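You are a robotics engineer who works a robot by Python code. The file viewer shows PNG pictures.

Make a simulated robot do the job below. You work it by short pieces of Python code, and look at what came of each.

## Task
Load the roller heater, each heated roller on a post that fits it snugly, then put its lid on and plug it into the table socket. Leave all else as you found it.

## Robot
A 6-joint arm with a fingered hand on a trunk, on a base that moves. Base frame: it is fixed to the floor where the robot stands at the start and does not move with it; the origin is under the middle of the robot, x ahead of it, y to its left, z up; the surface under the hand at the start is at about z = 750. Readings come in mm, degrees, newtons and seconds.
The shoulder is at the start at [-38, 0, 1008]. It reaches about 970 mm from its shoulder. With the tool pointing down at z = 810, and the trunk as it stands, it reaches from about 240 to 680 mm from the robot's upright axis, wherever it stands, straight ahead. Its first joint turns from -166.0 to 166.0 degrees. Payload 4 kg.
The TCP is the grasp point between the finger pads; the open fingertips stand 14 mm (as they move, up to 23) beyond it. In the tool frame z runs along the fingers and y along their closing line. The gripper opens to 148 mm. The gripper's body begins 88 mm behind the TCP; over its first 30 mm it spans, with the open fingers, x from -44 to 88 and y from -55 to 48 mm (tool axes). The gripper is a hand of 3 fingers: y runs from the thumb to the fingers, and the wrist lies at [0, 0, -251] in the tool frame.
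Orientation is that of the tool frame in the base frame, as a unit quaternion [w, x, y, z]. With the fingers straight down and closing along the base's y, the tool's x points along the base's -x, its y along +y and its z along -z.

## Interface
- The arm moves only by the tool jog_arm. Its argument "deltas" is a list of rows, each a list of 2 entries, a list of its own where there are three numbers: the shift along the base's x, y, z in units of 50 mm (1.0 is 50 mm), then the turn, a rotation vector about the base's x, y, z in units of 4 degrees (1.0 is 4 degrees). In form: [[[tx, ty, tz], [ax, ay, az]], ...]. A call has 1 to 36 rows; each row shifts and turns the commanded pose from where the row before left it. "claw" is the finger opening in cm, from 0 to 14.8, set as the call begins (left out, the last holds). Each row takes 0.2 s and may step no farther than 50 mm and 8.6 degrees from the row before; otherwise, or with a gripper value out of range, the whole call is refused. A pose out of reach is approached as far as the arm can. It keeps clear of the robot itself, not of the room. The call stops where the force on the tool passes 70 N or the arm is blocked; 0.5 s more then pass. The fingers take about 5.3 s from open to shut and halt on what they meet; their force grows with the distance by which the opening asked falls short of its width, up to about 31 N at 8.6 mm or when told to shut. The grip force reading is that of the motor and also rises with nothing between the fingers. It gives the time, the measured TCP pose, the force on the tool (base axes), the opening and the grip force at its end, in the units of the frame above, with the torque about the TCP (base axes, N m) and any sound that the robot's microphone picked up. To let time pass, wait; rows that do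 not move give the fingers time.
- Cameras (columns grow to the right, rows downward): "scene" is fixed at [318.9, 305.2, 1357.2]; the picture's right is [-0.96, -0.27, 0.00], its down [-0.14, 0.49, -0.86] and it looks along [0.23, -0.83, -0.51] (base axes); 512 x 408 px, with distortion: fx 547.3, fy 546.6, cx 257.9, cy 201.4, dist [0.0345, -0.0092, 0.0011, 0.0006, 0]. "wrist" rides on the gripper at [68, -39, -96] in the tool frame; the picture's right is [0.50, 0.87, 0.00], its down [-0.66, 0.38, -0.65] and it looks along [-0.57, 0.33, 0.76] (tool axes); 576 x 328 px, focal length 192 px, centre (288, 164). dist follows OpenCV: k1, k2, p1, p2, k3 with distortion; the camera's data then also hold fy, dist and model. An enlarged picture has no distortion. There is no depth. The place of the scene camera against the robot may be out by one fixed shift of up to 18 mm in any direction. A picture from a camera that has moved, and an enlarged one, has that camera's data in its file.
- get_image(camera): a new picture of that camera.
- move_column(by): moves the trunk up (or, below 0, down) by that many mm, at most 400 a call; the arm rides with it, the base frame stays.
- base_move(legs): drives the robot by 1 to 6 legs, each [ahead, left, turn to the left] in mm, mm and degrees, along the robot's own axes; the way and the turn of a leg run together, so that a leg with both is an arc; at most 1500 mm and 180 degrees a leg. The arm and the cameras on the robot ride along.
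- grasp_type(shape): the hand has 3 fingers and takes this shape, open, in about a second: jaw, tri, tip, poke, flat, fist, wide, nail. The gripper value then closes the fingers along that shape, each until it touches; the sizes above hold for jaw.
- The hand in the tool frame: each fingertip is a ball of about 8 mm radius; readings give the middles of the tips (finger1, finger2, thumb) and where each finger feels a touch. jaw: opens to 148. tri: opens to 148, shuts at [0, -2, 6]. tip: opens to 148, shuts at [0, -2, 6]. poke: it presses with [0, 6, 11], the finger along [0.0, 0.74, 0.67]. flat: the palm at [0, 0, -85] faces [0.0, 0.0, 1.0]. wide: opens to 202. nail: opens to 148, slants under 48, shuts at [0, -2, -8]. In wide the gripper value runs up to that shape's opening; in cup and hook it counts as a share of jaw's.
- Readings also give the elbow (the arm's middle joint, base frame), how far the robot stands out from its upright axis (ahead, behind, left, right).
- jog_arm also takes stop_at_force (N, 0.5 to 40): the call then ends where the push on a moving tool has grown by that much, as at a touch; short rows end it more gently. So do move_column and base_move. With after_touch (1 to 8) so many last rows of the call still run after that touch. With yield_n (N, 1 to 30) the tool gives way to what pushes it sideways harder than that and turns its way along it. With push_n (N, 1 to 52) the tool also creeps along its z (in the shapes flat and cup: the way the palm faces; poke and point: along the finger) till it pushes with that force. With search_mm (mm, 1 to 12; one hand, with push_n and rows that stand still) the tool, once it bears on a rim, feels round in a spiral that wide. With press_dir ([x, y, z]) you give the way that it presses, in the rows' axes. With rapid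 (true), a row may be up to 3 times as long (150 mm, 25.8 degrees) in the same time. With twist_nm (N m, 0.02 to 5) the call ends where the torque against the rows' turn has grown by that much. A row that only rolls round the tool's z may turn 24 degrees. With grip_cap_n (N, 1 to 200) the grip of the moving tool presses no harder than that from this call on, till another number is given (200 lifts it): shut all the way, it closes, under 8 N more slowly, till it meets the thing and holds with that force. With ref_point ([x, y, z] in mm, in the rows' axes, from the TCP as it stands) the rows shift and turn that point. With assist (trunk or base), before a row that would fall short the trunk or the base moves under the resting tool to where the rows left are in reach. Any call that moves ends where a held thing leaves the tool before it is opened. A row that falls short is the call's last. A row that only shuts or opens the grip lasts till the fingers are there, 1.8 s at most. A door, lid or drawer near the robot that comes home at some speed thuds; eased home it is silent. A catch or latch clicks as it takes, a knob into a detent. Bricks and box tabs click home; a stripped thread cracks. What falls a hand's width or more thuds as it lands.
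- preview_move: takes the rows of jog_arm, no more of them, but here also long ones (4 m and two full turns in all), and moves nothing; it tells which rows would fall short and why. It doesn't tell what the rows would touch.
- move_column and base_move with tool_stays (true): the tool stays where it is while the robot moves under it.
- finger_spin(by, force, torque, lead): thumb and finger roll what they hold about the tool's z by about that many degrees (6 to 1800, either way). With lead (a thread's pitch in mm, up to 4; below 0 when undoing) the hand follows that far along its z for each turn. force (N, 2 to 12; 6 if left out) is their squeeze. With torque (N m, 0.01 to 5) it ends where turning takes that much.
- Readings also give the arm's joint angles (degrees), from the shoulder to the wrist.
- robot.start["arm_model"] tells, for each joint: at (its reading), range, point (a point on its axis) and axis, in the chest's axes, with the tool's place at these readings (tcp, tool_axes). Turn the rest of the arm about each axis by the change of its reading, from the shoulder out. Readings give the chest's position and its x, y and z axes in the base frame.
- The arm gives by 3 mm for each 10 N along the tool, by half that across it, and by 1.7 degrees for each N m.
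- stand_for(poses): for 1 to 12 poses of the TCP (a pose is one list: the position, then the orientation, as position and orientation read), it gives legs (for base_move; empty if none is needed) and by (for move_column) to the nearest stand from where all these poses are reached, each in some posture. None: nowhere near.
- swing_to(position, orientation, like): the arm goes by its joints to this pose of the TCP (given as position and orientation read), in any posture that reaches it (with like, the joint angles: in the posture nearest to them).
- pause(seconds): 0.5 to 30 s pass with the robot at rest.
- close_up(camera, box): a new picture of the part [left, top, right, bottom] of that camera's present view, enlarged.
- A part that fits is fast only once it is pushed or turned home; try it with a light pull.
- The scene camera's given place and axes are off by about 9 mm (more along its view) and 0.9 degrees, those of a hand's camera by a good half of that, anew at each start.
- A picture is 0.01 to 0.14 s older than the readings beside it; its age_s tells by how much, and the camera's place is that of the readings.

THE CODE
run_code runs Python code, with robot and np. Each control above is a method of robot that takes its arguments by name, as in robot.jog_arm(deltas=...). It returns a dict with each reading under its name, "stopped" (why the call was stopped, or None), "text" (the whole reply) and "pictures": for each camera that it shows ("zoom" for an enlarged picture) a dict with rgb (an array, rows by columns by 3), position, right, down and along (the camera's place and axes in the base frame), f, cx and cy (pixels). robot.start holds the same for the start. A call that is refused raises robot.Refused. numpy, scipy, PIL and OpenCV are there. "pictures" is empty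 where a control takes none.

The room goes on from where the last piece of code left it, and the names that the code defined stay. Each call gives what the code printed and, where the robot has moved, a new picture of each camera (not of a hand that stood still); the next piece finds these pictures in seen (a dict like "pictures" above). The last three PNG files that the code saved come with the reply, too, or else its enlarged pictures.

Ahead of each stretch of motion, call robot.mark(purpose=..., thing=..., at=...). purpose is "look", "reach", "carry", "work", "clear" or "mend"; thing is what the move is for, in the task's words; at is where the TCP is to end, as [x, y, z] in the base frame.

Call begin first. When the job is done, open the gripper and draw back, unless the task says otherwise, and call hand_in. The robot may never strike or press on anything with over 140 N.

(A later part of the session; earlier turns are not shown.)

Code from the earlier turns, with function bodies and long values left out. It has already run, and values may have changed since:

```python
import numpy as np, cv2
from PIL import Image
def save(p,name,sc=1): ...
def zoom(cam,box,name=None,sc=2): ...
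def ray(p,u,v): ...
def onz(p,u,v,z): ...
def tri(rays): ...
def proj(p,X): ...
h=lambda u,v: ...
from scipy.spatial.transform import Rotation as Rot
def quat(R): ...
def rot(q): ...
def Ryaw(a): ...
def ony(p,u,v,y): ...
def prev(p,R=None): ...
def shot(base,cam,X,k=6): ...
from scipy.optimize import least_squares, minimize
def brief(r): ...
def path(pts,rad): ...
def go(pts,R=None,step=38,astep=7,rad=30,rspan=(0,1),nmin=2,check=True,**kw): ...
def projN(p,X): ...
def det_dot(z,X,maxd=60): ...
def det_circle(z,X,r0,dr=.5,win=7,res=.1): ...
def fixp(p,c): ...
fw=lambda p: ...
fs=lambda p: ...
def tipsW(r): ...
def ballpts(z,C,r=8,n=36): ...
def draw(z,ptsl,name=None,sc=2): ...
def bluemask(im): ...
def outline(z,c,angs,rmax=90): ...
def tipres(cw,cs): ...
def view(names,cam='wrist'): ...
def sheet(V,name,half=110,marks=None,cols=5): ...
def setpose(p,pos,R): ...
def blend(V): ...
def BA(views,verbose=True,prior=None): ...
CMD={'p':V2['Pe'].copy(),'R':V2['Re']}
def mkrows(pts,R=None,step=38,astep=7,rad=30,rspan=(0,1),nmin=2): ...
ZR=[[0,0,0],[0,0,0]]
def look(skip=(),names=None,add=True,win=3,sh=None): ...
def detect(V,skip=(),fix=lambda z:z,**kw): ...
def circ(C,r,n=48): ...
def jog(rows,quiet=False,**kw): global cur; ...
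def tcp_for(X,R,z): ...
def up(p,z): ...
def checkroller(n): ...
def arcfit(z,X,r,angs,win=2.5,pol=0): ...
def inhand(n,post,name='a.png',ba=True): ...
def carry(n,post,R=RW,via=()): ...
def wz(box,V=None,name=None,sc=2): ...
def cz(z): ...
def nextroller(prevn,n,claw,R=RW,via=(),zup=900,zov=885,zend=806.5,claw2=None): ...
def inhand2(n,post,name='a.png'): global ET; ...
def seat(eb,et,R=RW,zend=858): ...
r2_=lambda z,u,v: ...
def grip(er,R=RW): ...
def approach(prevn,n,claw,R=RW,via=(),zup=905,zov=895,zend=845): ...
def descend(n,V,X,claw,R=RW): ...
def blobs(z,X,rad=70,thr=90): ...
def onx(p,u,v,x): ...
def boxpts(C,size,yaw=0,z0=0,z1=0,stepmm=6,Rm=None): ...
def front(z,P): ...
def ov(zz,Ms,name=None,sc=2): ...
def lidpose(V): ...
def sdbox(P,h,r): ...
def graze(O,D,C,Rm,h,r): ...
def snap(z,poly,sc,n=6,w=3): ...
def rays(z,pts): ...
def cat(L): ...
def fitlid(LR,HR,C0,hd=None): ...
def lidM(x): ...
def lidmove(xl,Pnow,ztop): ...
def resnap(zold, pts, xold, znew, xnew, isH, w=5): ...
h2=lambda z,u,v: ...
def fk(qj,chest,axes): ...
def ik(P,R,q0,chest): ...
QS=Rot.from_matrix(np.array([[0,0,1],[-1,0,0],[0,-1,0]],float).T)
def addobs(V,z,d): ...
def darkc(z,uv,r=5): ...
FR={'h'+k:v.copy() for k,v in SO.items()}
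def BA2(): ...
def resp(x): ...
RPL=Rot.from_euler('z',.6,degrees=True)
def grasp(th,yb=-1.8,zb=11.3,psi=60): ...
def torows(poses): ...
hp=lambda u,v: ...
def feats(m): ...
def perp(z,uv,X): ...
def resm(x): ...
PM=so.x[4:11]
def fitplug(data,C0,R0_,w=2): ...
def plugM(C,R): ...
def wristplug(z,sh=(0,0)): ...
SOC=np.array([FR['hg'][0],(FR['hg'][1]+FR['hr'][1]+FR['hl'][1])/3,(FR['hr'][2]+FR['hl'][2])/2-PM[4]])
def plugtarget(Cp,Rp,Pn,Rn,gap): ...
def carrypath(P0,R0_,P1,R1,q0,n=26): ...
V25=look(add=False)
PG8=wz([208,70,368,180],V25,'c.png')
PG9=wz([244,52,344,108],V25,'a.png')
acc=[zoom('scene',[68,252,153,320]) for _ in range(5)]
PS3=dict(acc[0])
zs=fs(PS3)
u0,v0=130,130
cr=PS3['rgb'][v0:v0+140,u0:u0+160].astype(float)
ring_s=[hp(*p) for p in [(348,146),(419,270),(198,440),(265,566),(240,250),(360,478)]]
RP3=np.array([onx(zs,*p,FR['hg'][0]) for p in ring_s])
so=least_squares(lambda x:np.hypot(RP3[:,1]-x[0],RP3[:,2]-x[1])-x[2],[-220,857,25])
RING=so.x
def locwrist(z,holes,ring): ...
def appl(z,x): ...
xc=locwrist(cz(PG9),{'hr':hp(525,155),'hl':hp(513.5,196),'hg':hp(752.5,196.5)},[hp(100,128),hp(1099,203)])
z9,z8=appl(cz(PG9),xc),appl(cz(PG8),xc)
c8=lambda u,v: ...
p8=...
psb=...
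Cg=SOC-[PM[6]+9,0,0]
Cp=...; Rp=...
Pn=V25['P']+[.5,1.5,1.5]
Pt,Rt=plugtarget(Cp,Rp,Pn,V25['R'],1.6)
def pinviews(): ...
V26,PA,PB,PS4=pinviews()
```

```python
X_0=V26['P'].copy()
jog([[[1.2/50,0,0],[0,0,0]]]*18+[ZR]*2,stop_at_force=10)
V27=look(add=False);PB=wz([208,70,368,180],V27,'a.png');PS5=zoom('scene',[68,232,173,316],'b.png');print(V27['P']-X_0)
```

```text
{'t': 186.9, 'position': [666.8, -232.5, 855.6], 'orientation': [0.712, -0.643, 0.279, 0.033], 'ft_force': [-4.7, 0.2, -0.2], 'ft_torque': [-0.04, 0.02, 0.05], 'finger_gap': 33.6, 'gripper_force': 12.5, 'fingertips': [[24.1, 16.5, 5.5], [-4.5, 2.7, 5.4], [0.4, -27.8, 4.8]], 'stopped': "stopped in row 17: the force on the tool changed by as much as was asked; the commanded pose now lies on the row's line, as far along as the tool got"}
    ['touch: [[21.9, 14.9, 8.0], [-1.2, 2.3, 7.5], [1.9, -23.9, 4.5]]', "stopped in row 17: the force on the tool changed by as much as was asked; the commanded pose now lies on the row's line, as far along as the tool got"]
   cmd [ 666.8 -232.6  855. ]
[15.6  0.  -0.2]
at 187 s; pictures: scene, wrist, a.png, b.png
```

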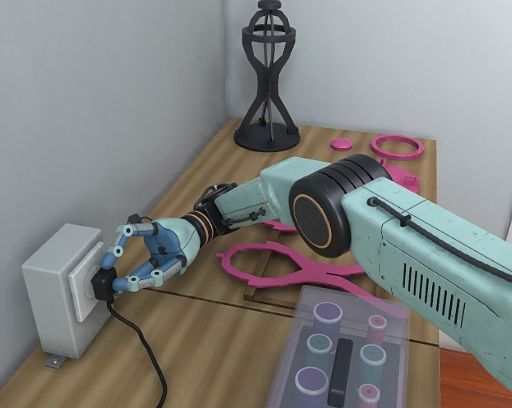

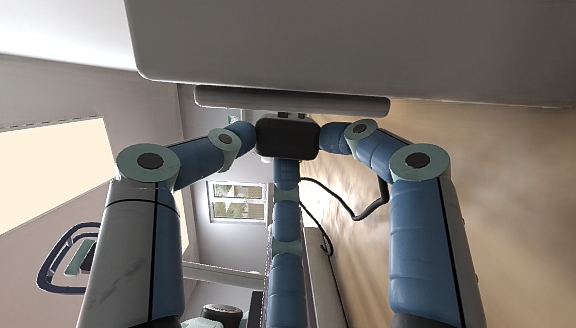

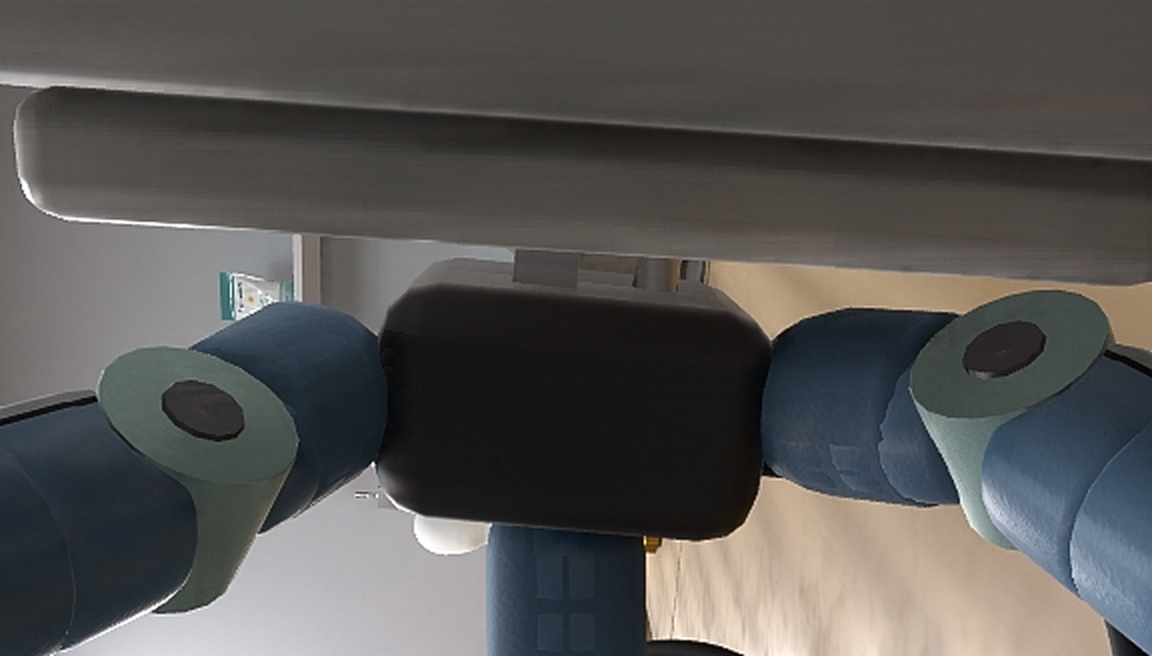

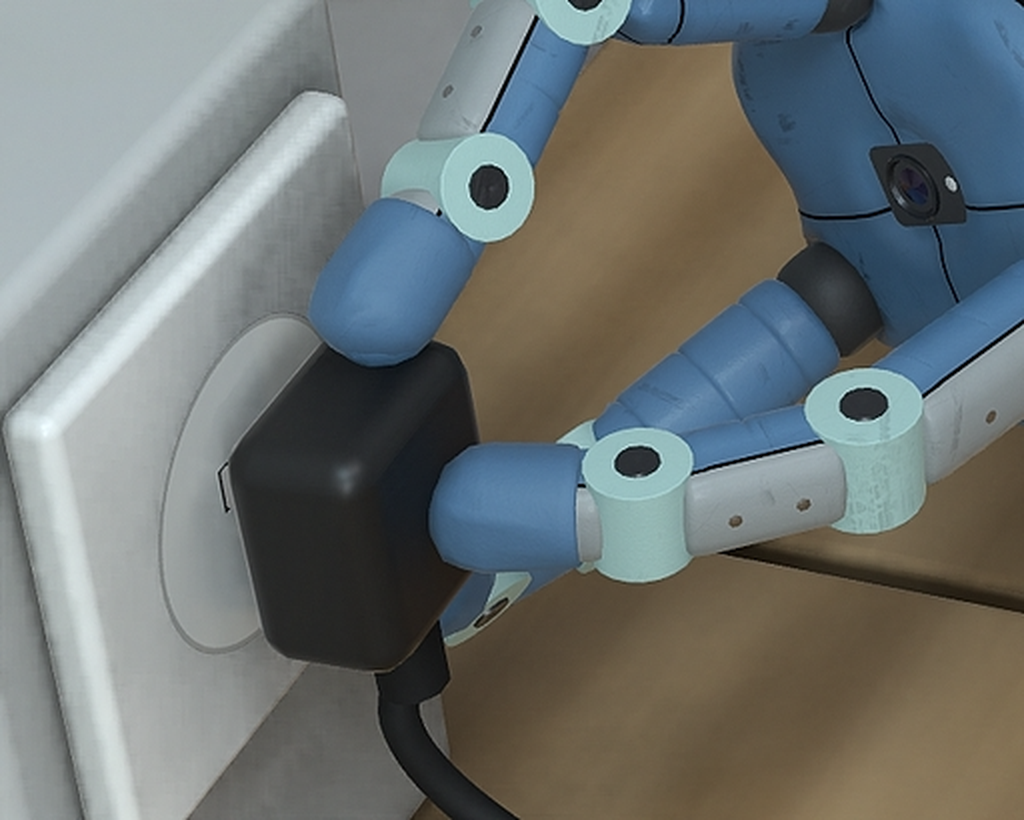

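```python
jog([[[.9/50,0,0],[0,0,0]]]*11+[ZR]*2,stop_at_force=22,grip_cap_n=22)
V28=look(add=False);PB=wz([208,70,368,180],V28,'a.png');PS6=zoom('scene',[68,232,173,316],'b.png');print(V28['P']-X_0)
```

```text
{'t': 189.6, 'position': [672.5, -233.3, 855.7], 'orientation': [0.712, -0.646, 0.275, 0.035], 'ft_force': [-19.8, 0.2, 1.7], 'ft_torque': [-0.12, -0.12, 0.22], 'finger_gap': 33.3, 'gripper_force': 22.2, 'fingertips': [[23.2, 17.0, 4.5], [-6.2, 3.3, 5.1], [-0.4, -27.8, 4.7]], 'stopped': None}
    ['mean force: [-21.02, 0.32, 1.69]', 'touch: [[21.6, 15.4, 7.7], [-1.6, 4.9, 11.1], [2.4, -22.0, 4.7]]']
   cmd [ 676.7 -232.6  855. ]
[20.6 -0.9 -0.2]
at 190 s; pictures: scene, wrist, a.png, b.png
```

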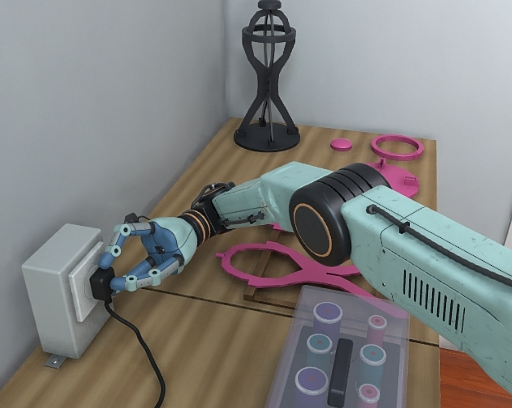

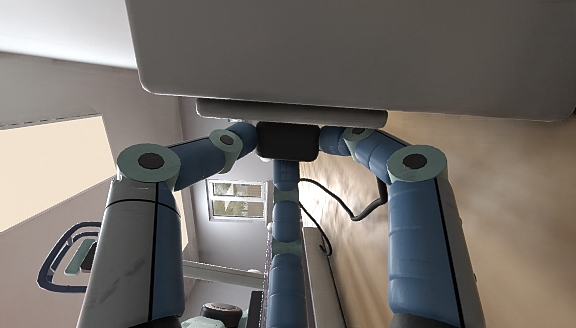

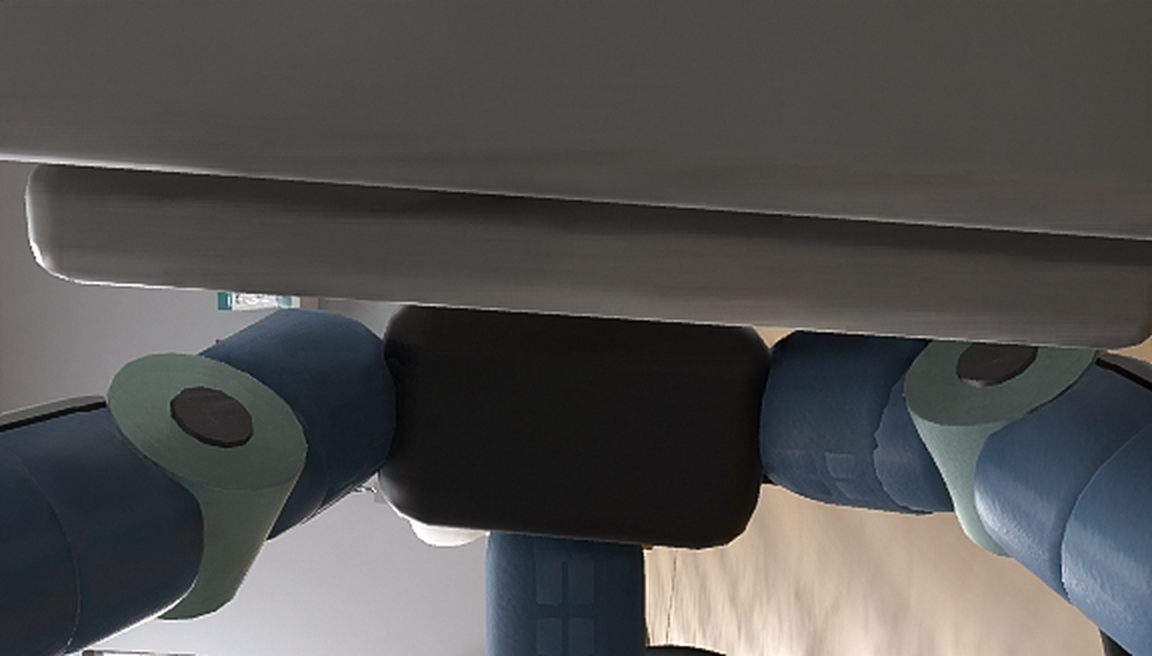

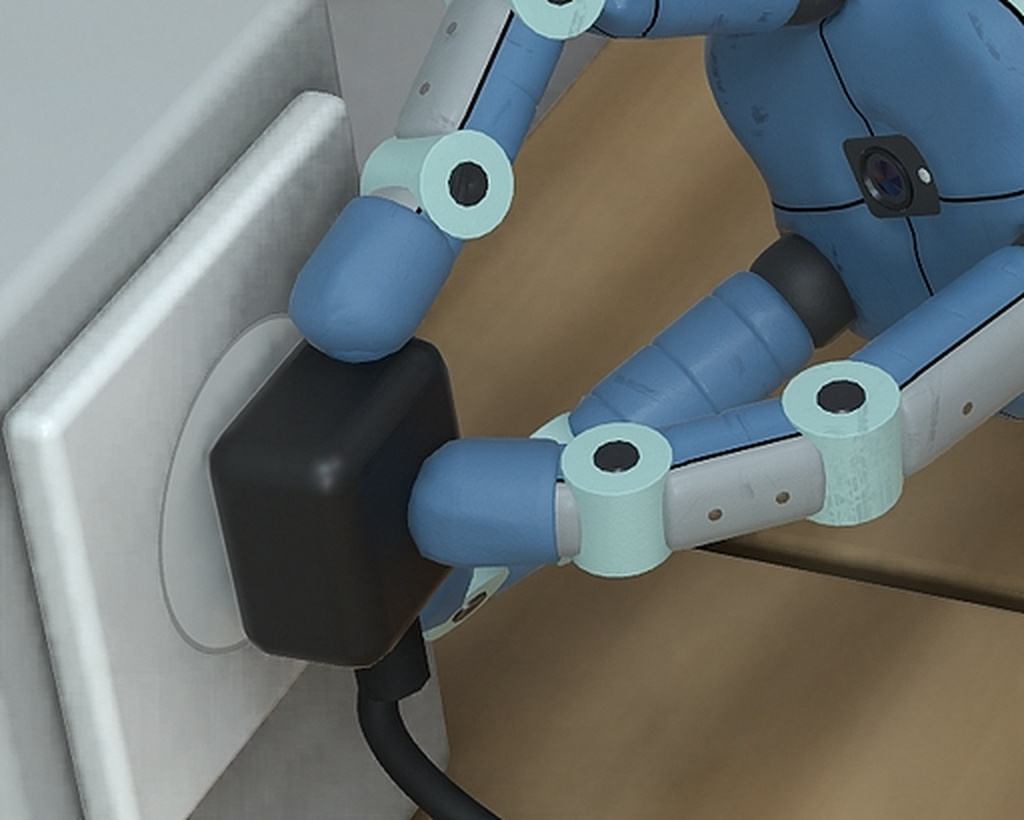

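```python
def bodyx(S,polys,sc=2):
    z=fs(S);p=np.vstack([snap(z,q,sc,4,3) for q in polys]);ry=rays(z,p)
    so=least_squares(lambda x:np.r_[graze(*ry,SOC+x,QS,PM[:3],PM[3]),x[2]*5],[-15,.01,.01],loss='soft_l1',f_scale=.2,jac='3-point')
    print('gap',round(-so.x[0]-PM[1],2),'dy',so.x[1].round(2),'rms',np.sqrt(np.mean(so.fun**2)).round(2));return p
B0=np.array([[(550,228),(455,340)],[(440,395),(471,575)],[(505,613),(603,632)],[(738,270),(747,340)],[(640,619),(715,528)]],float)
bodyx(PS3,B0);p=bodyx(PS4,B0+[-39,-11]);draw(PS4,[p],'a.png')
B1=np.array([[(297,348),(222,438)],[(211,480),(240,620)],[(270,652),(350,667)],[(447,370),(458,432)],[(385,652),(445,578)]],float)
bodyx(PS5,B1+[20,4]);p=bodyx(PS6,B1);draw(PS6,[p]+[projN(fs(PS6),m) for m in plugM(SOC-[PM[1],0,0],QS)[:1]],'b.png');
```

```text
gap 27.05 dy 0.89 rms 0.25
gap 21.24 dy -0.27 rms 0.12
gap 6.13 dy -0.76 rms 0.18
gap 2.91 dy -0.77 rms 0.17
at 190 s; pictures: a.png, b.png
```

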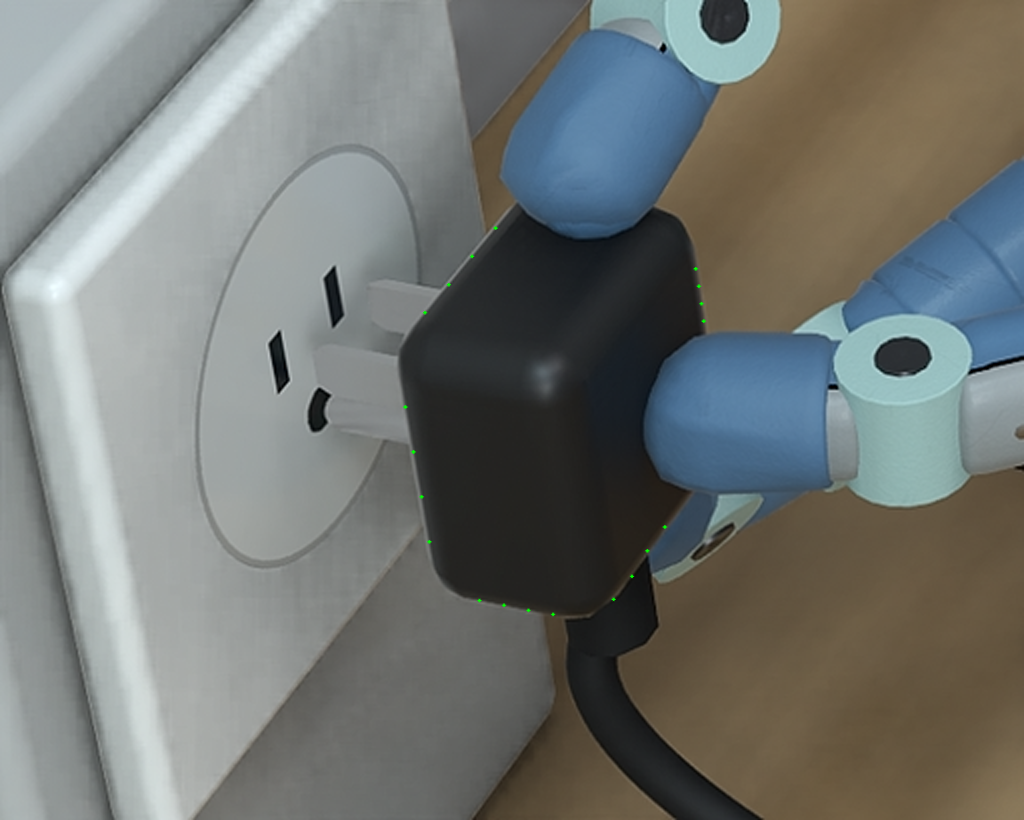

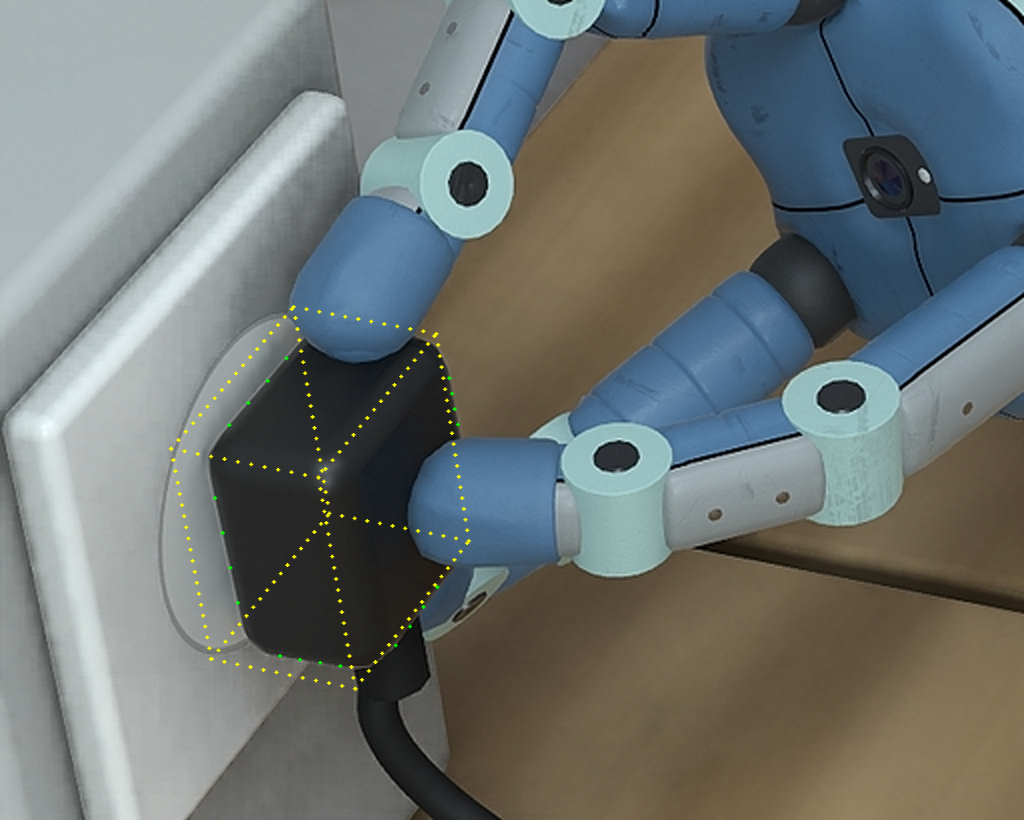

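```python
jog([[[.7/50,0,0],[0,0,0]]]*9+[ZR]*2,stop_at_force=20,grip_cap_n=31)
V29=look(add=False);PB=wz([208,70,368,180],V29,'a.png');PS7=zoom('scene',[68,232,173,316],'b.png');print(V29['P']-X_0)
def shiftof(A,B,box=(95,225,175,335)):
    a=A['rgb'].mean(2).astype(np.float32);b=B['rgb'].mean(2).astype(np.float32);l,t,r,bt=box
    m=cv2.matchTemplate(b[t-8:bt+8,l-16:r+16],a[t:bt,l:r],cv2.TM_CCOEFF_NORMED);m2=cv2.resize(m,None,fx=10,fy=10,interpolation=cv2.INTER_CUBIC)
    i=np.unravel_index(m2.argmax(),m2.shape);return np.array([(i[1]+.5)/10-.5-16,(i[0]+.5)/10-.5-8])
sh=shiftof(PS6,PS7);print(sh);bodyx(PS7,B1+2*sh);
```

```text
{'t': 192.0, 'position': [672.6, -233.5, 856.3], 'orientation': [0.711, -0.646, 0.275, 0.036], 'ft_force': [-37.5, 3.6, 3.5], 'ft_torque': [-0.22, 0.0, 0.24], 'finger_gap': 33.3, 'gripper_force': 30.8, 'fingertips': [[23.2, 18.2, 4.7], [-7.1, 5.1, 5.5], [-0.3, -26.8, 3.9]], 'stopped': None}
    ['mean force: [-37.19, 3.24, 2.75]', 'touch: [[20.5, 18.1, 9.1], [-3.2, 6.3, 11.9], [2.4, -21.6, 3.7]]']
   cmd [ 683.  -232.6  855. ]
[21.7 -1.6 -0.1]
[-1.2 -0.2]
gap 2.48 dy -0.82 rms 0.17
at 192 s; pictures: scene, wrist, a.png, b.png
```

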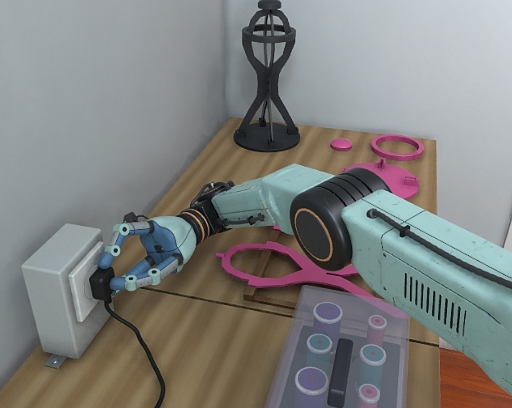

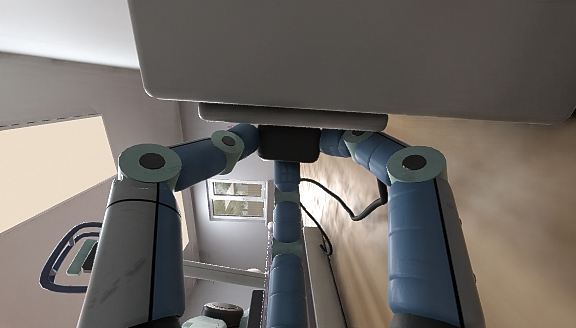

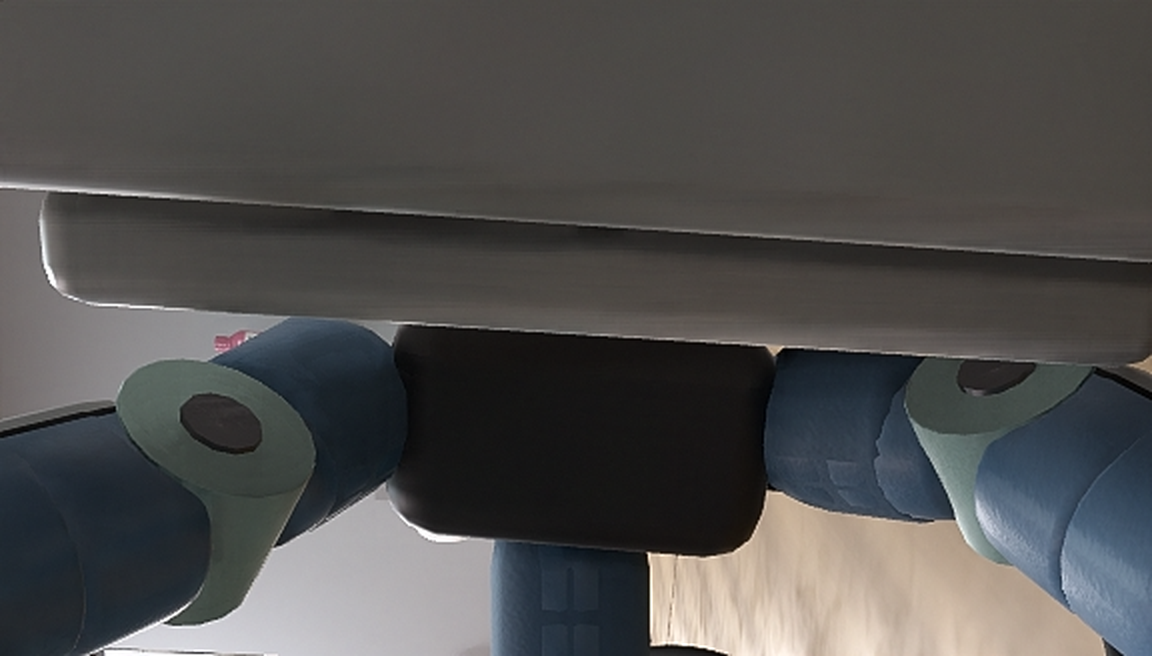

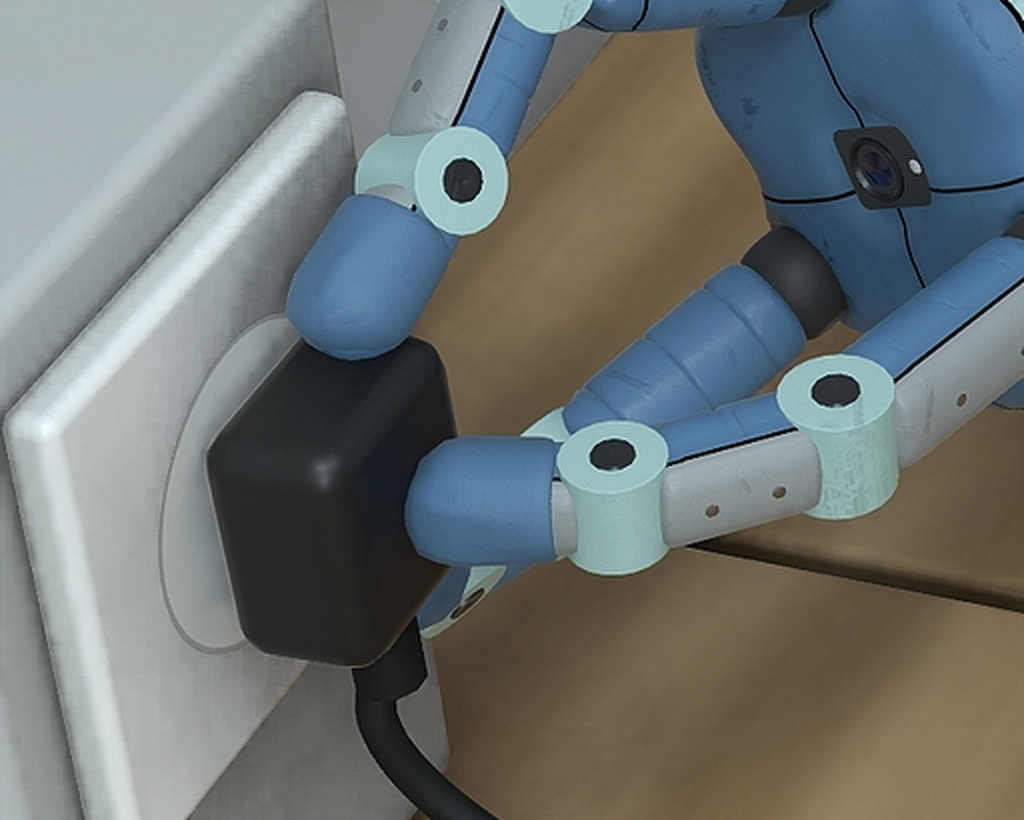

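```python
jog([[[-2/50,0,0],[0,0,0]]]*6+[[[-.8/50,0,0],[0,0,0]]]*3+[ZR]*3,grip_cap_n=16)
V30=look(add=False);PB=wz([208,70,368,180],V30,'a.png');PS8=zoom('scene',[68,232,173,316],'b.png');print(V30['P']-X_0)
sh=shiftof(PS6,PS8);print(sh);bodyx(PS8,B1+2*sh);
```

```text
{'t': 194.5, 'position': [670.0, -232.8, 854.2], 'orientation': [0.712, -0.643, 0.28, 0.031], 'ft_force': [0.8, -1.6, 2.2], 'ft_torque': [-0.13, -0.06, -0.1], 'finger_gap': 33.5, 'gripper_force': 15.8, 'fingertips': [[24.1, 17.0, 4.5], [-4.8, 2.0, 5.0], [0.2, -28.0, 5.2]], 'stopped': None}
    ['mean force: [0.35, -2.54, 2.67]', 'touch: [[22.1, 14.2, 8.4], [-1.3, 1.1, 8.5], [2.1, -24.0, 5.2]]']
   cmd [ 668.6 -232.6  855. ]
[19.2  0.3 -1.6]
[-1.8  0.3]
gap 2.58 dy -0.49 rms 0.13
at 195 s; pictures: scene, wrist, a.png, b.png
```

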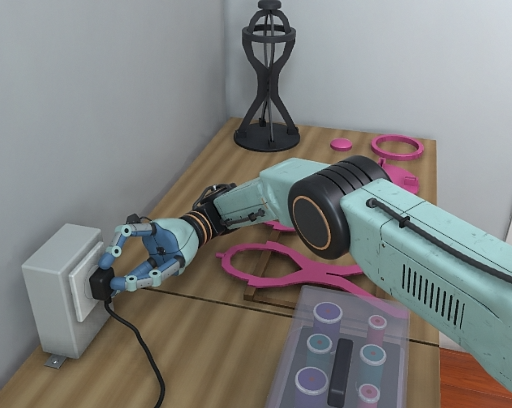

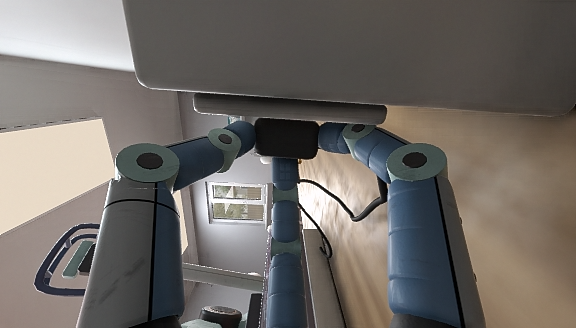

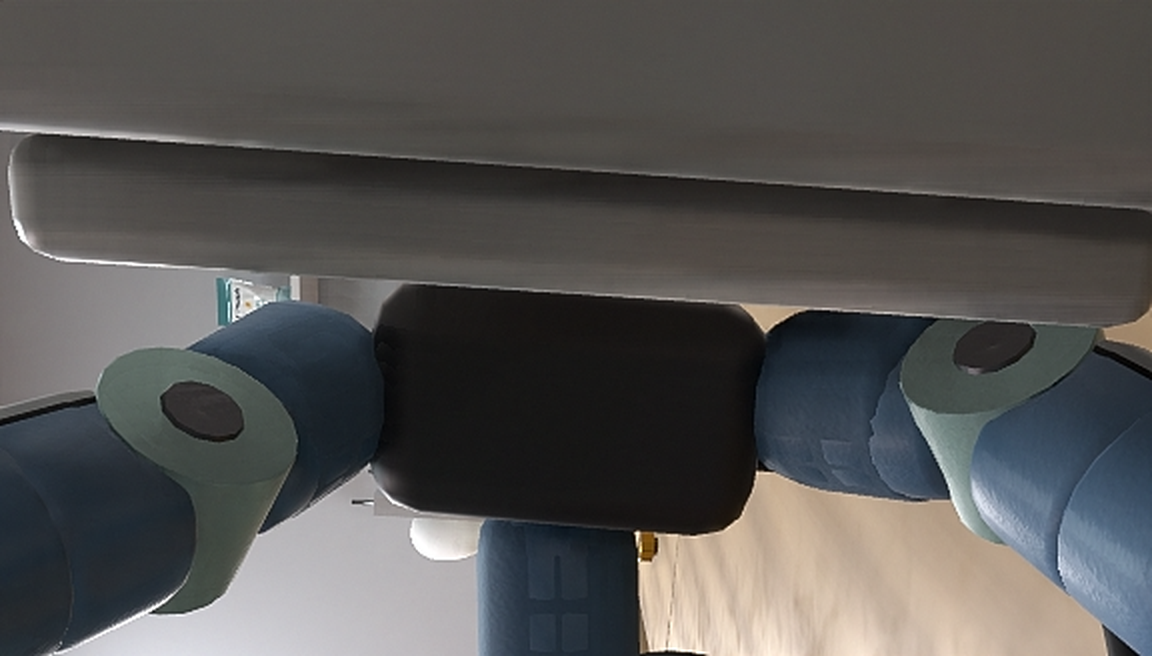

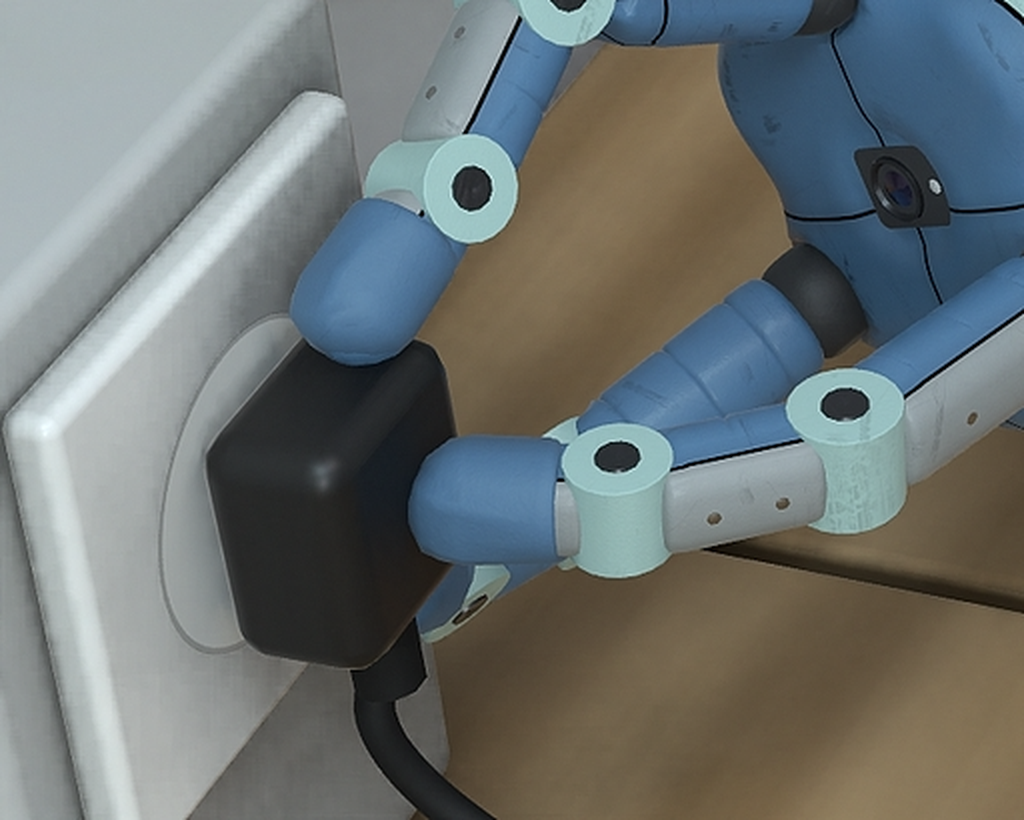

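```python
jog([[[-.9/50,0,0],[0,0,0]]]*3+[ZR]*3)
PS9=zoom('scene',[68,232,173,316]);sh=shiftof(PS8,PS9);print('shift under pull',sh);assert abs(sh[0])<3
robot.mark(purpose='work',thing='plug into the table socket',at=[640,-228,857])
jog([ZR,ZR,[[0,-1.2/50,.3/50],[0,0,0]],[[-1/50,-1.3/50,.3/50],[0,0,0]],[[-3/50,0,0],[0,0,0]],[[-3/50,0,0],[0,0,0]]],claw=5.2,grip_cap_n=12)
V31=look(add=False);PB=wz([208,60,368,170],V31,'a.png');PS10=zoom('scene',[68,232,173,316],'b.png');print(V31['P']-X_0,shiftof(PS8,PS10))
```

```text
{'t': 195.8, 'position': [668.7, -233.0, 854.9], 'orientation': [0.712, -0.644, 0.28, 0.031], 'ft_force': [7.7, -2.3, 1.6], 'ft_torque': [-0.07, -0.05, -0.12], 'finger_gap': 33.5, 'gripper_force': 16.2, 'fingertips': [[24.5, 15.0, 5.2], [-5.0, 1.8, 4.1], [0.2, -28.0, 5.2]], 'stopped': None}
    ['mean force: [6.55, -1.89, 1.26]', 'touch: [[22.0, 14.3, 8.9], [-0.7, -0.4, 6.9], [2.1, -24.1, 4.3]]']
   cmd [ 665.9 -232.6  855. ]
shift under pull [-0.4  0.6]
{'t': 198.9, 'position': [660.4, -234.6, 855.8], 'orientation': [0.714, -0.641, 0.281, 0.034], 'ft_force': [0.5, -0.7, -0.1], 'ft_torque': [-0.07, 0.02, -0.02], 'finger_gap': 51.7, 'gripper_force': 0.0, 'fingertips': [[33.2, 18.3, 7.0], [-29.3, 17.7, 6.6], [-0.3, -33.8, 6.0]], 'stopped': None}
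    ['touch: [[30.9, 22.1, 15.8], -, -]']
   cmd [ 658.9 -235.1  855.6]
[ 9.6 -2.4 -0.7] [-0.4  0.6]
at 199 s; pictures: scene, wrist, a.png, b.png
```

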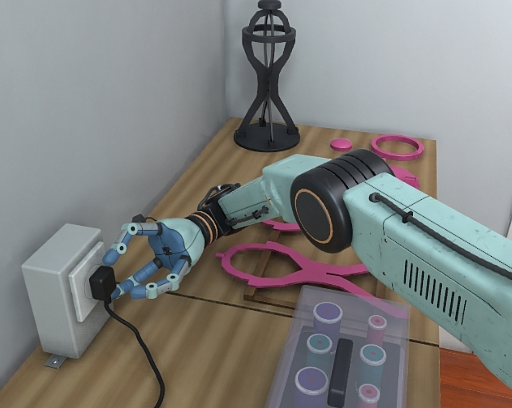

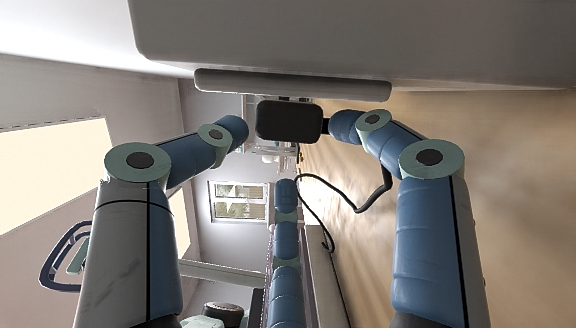

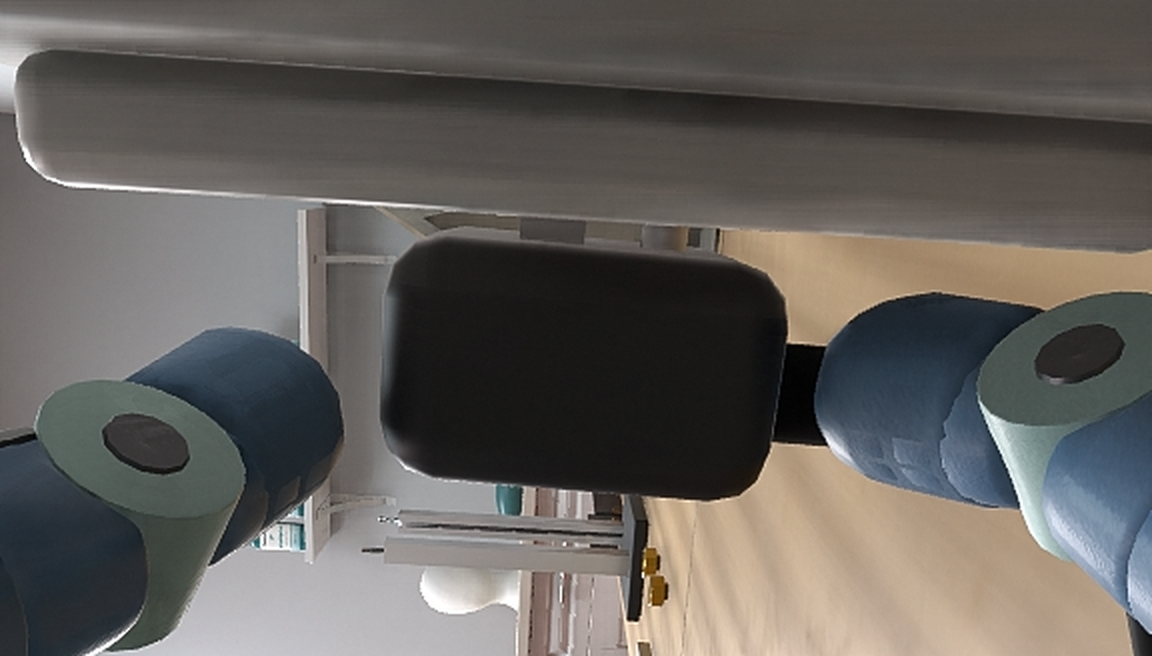

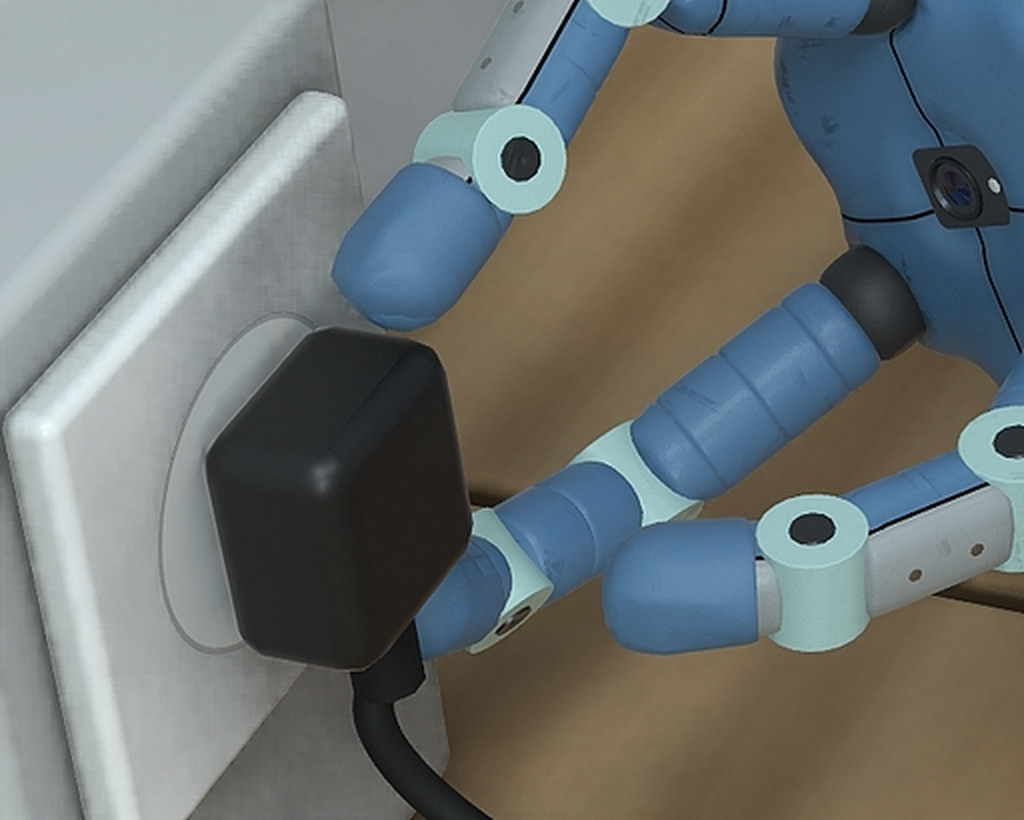

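```python
c=CMD['p'].copy()
go([c+[-3,-2,0],c+[-16,-2,.5],c+[-26,2,1]],step=8,rad=6)
_,R50=grasp(50);RPR=QS*RPL.inv()*R50;fwdT=Ryaw(60).inv().apply([0,-1,0]);print(RPR.apply([0,0,1]),RPR.apply(fwdT))
Ppr=np.array([660,-222,857])-RPR.apply(4*fwdT+[0,0,6]);print(Ppr)
robot.mark(purpose='work',thing='plug into the table socket',at=(Ppr+[8,0,0]).tolist())
go([Ppr],RPR,astep=3.2,claw=0,grip_cap_n=20,stop_at_force=5)
V32=look(add=False);PB=wz([198,60,378,200],V32,'a.png');PS11=zoom('scene',[68,232,173,316],'b.png');print(shiftof(PS8,PS11))
```

```text
{'t': 200.4, 'position': [633.0, -232.6, 856.5], 'orientation': [0.714, -0.641, 0.281, 0.034], 'ft_force': [-0.5, 0.5, 0.4], 'ft_torque': [0.02, -0.01, 0.0], 'finger_gap': 51.2, 'gripper_force': 0.1, 'fingertips': [[28.9, 17.4, 6.1], [-29.3, 17.7, 6.6], [-0.3, -33.8, 6.0]], 'stopped': None}
   cmd [ 632.9 -233.1  856.6]
[0.8 0.6 0. ] [ 0.6 -0.8 -0. ]
[ 652.8 -222.8  857. ]
{'t': 203.3, 'position': [654.7, -224.1, 857.0], 'orientation': [0.696, -0.542, 0.455, -0.123], 'ft_force': [-0.7, -0.5, -0.1], 'ft_torque': [0.01, -0.01, 0.02], 'finger_gap': 0.1, 'gripper_force': 3.2, 'fingertips': [[6.3, 3.3, 5.9], [-5.8, 4.5, 6.9], [0.8, -6.0, 6.7]], 'stopped': None}
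   cmd [ 652.8 -222.8  857. ]
[-0.4  0.6]
at 203 s; pictures: scene, wrist, a.png, b.png
```

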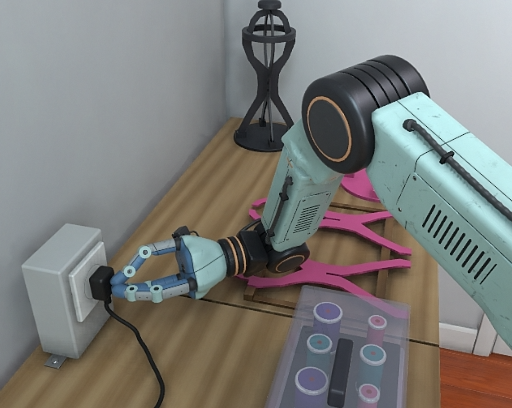

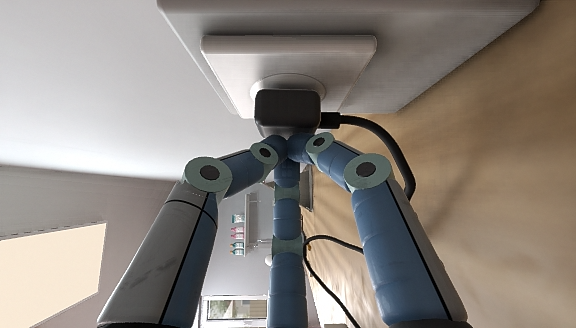

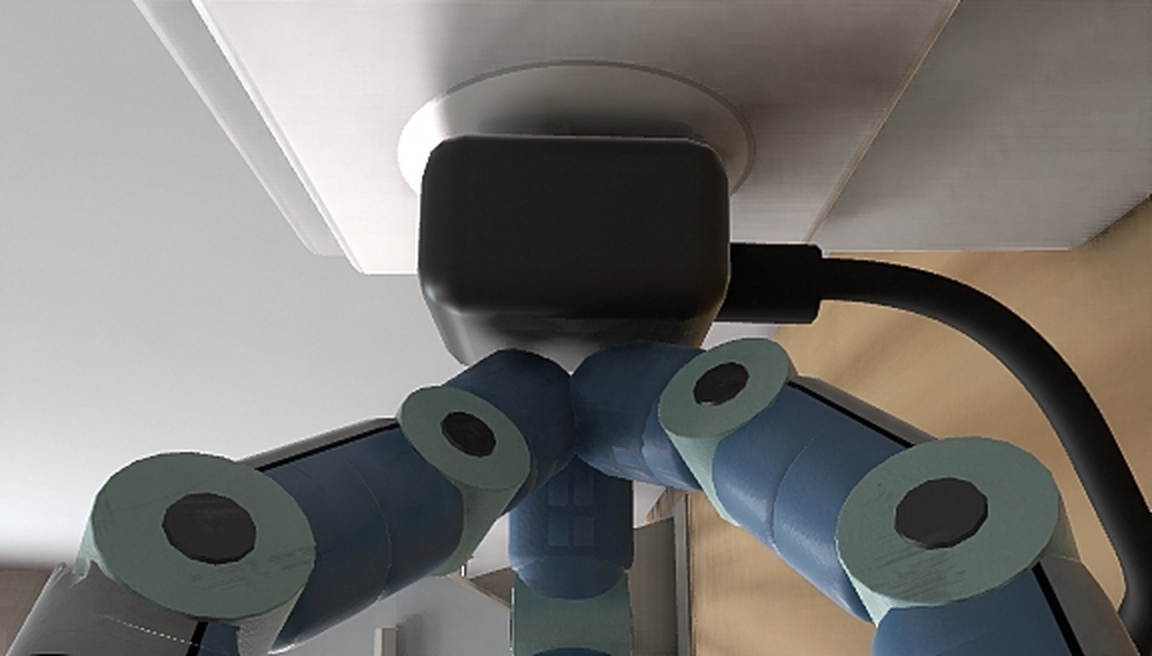

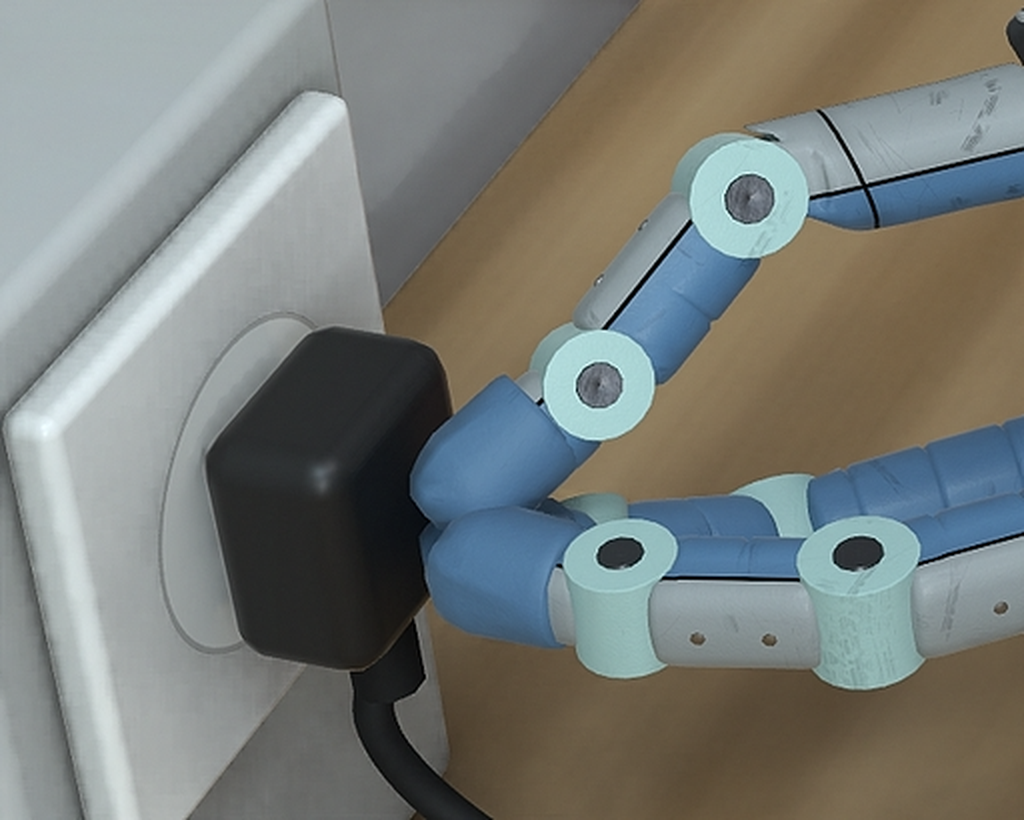

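```python
jog([[[1.8/50,.7/50,.5/50],[0,0,0]]]*2+[[[1/50,.25/50,0],[0,0,0]]]*14+[ZR]*3,stop_at_force=40)
V33=look(add=False);PB=wz([198,60,378,200],V33,'a.png');PS12=zoom('scene',[68,232,173,316],'b.png');sh=shiftof(PS6,PS12);print(sh,shiftof(PS11,PS12))
B2=np.array([[(297,348),(222,438)],[(211,480),(240,620)],[(270,652),(350,667)],[(345,328),(415,340)]],float)
bodyx(PS10,B2+2*shiftof(PS6,PS10));bodyx(PS12,B2+2*sh);
```

```text
{'t': 207.2, 'position': [660.7, -221.6, 860.0], 'orientation': [0.698, -0.541, 0.453, -0.123], 'ft_force': [-28.8, -4.7, 3.8], 'ft_torque': [-0.03, -0.03, 0.08], 'finger_gap': 0.1, 'gripper_force': 19.8, 'fingertips': [[5.1, 5.7, 5.7], [-4.9, 5.7, 7.4], [-0.2, -1.9, 3.8]], 'stopped': None}
    ['mean force: [-28.97, -4.83, 3.91]', 'touch: [-, -, [0.9, 0.3, 9.2]]', 'heard: snap']
   cmd [ 670.4 -217.9  858. ]
[-10.8   2.1] [-8.8  0.7]
gap 2.61 dy -0.35 rms 0.12
gap 0.41 dy 0.6 rms 0.11
at 207 s; pictures: scene, wrist, a.png, b.png
```

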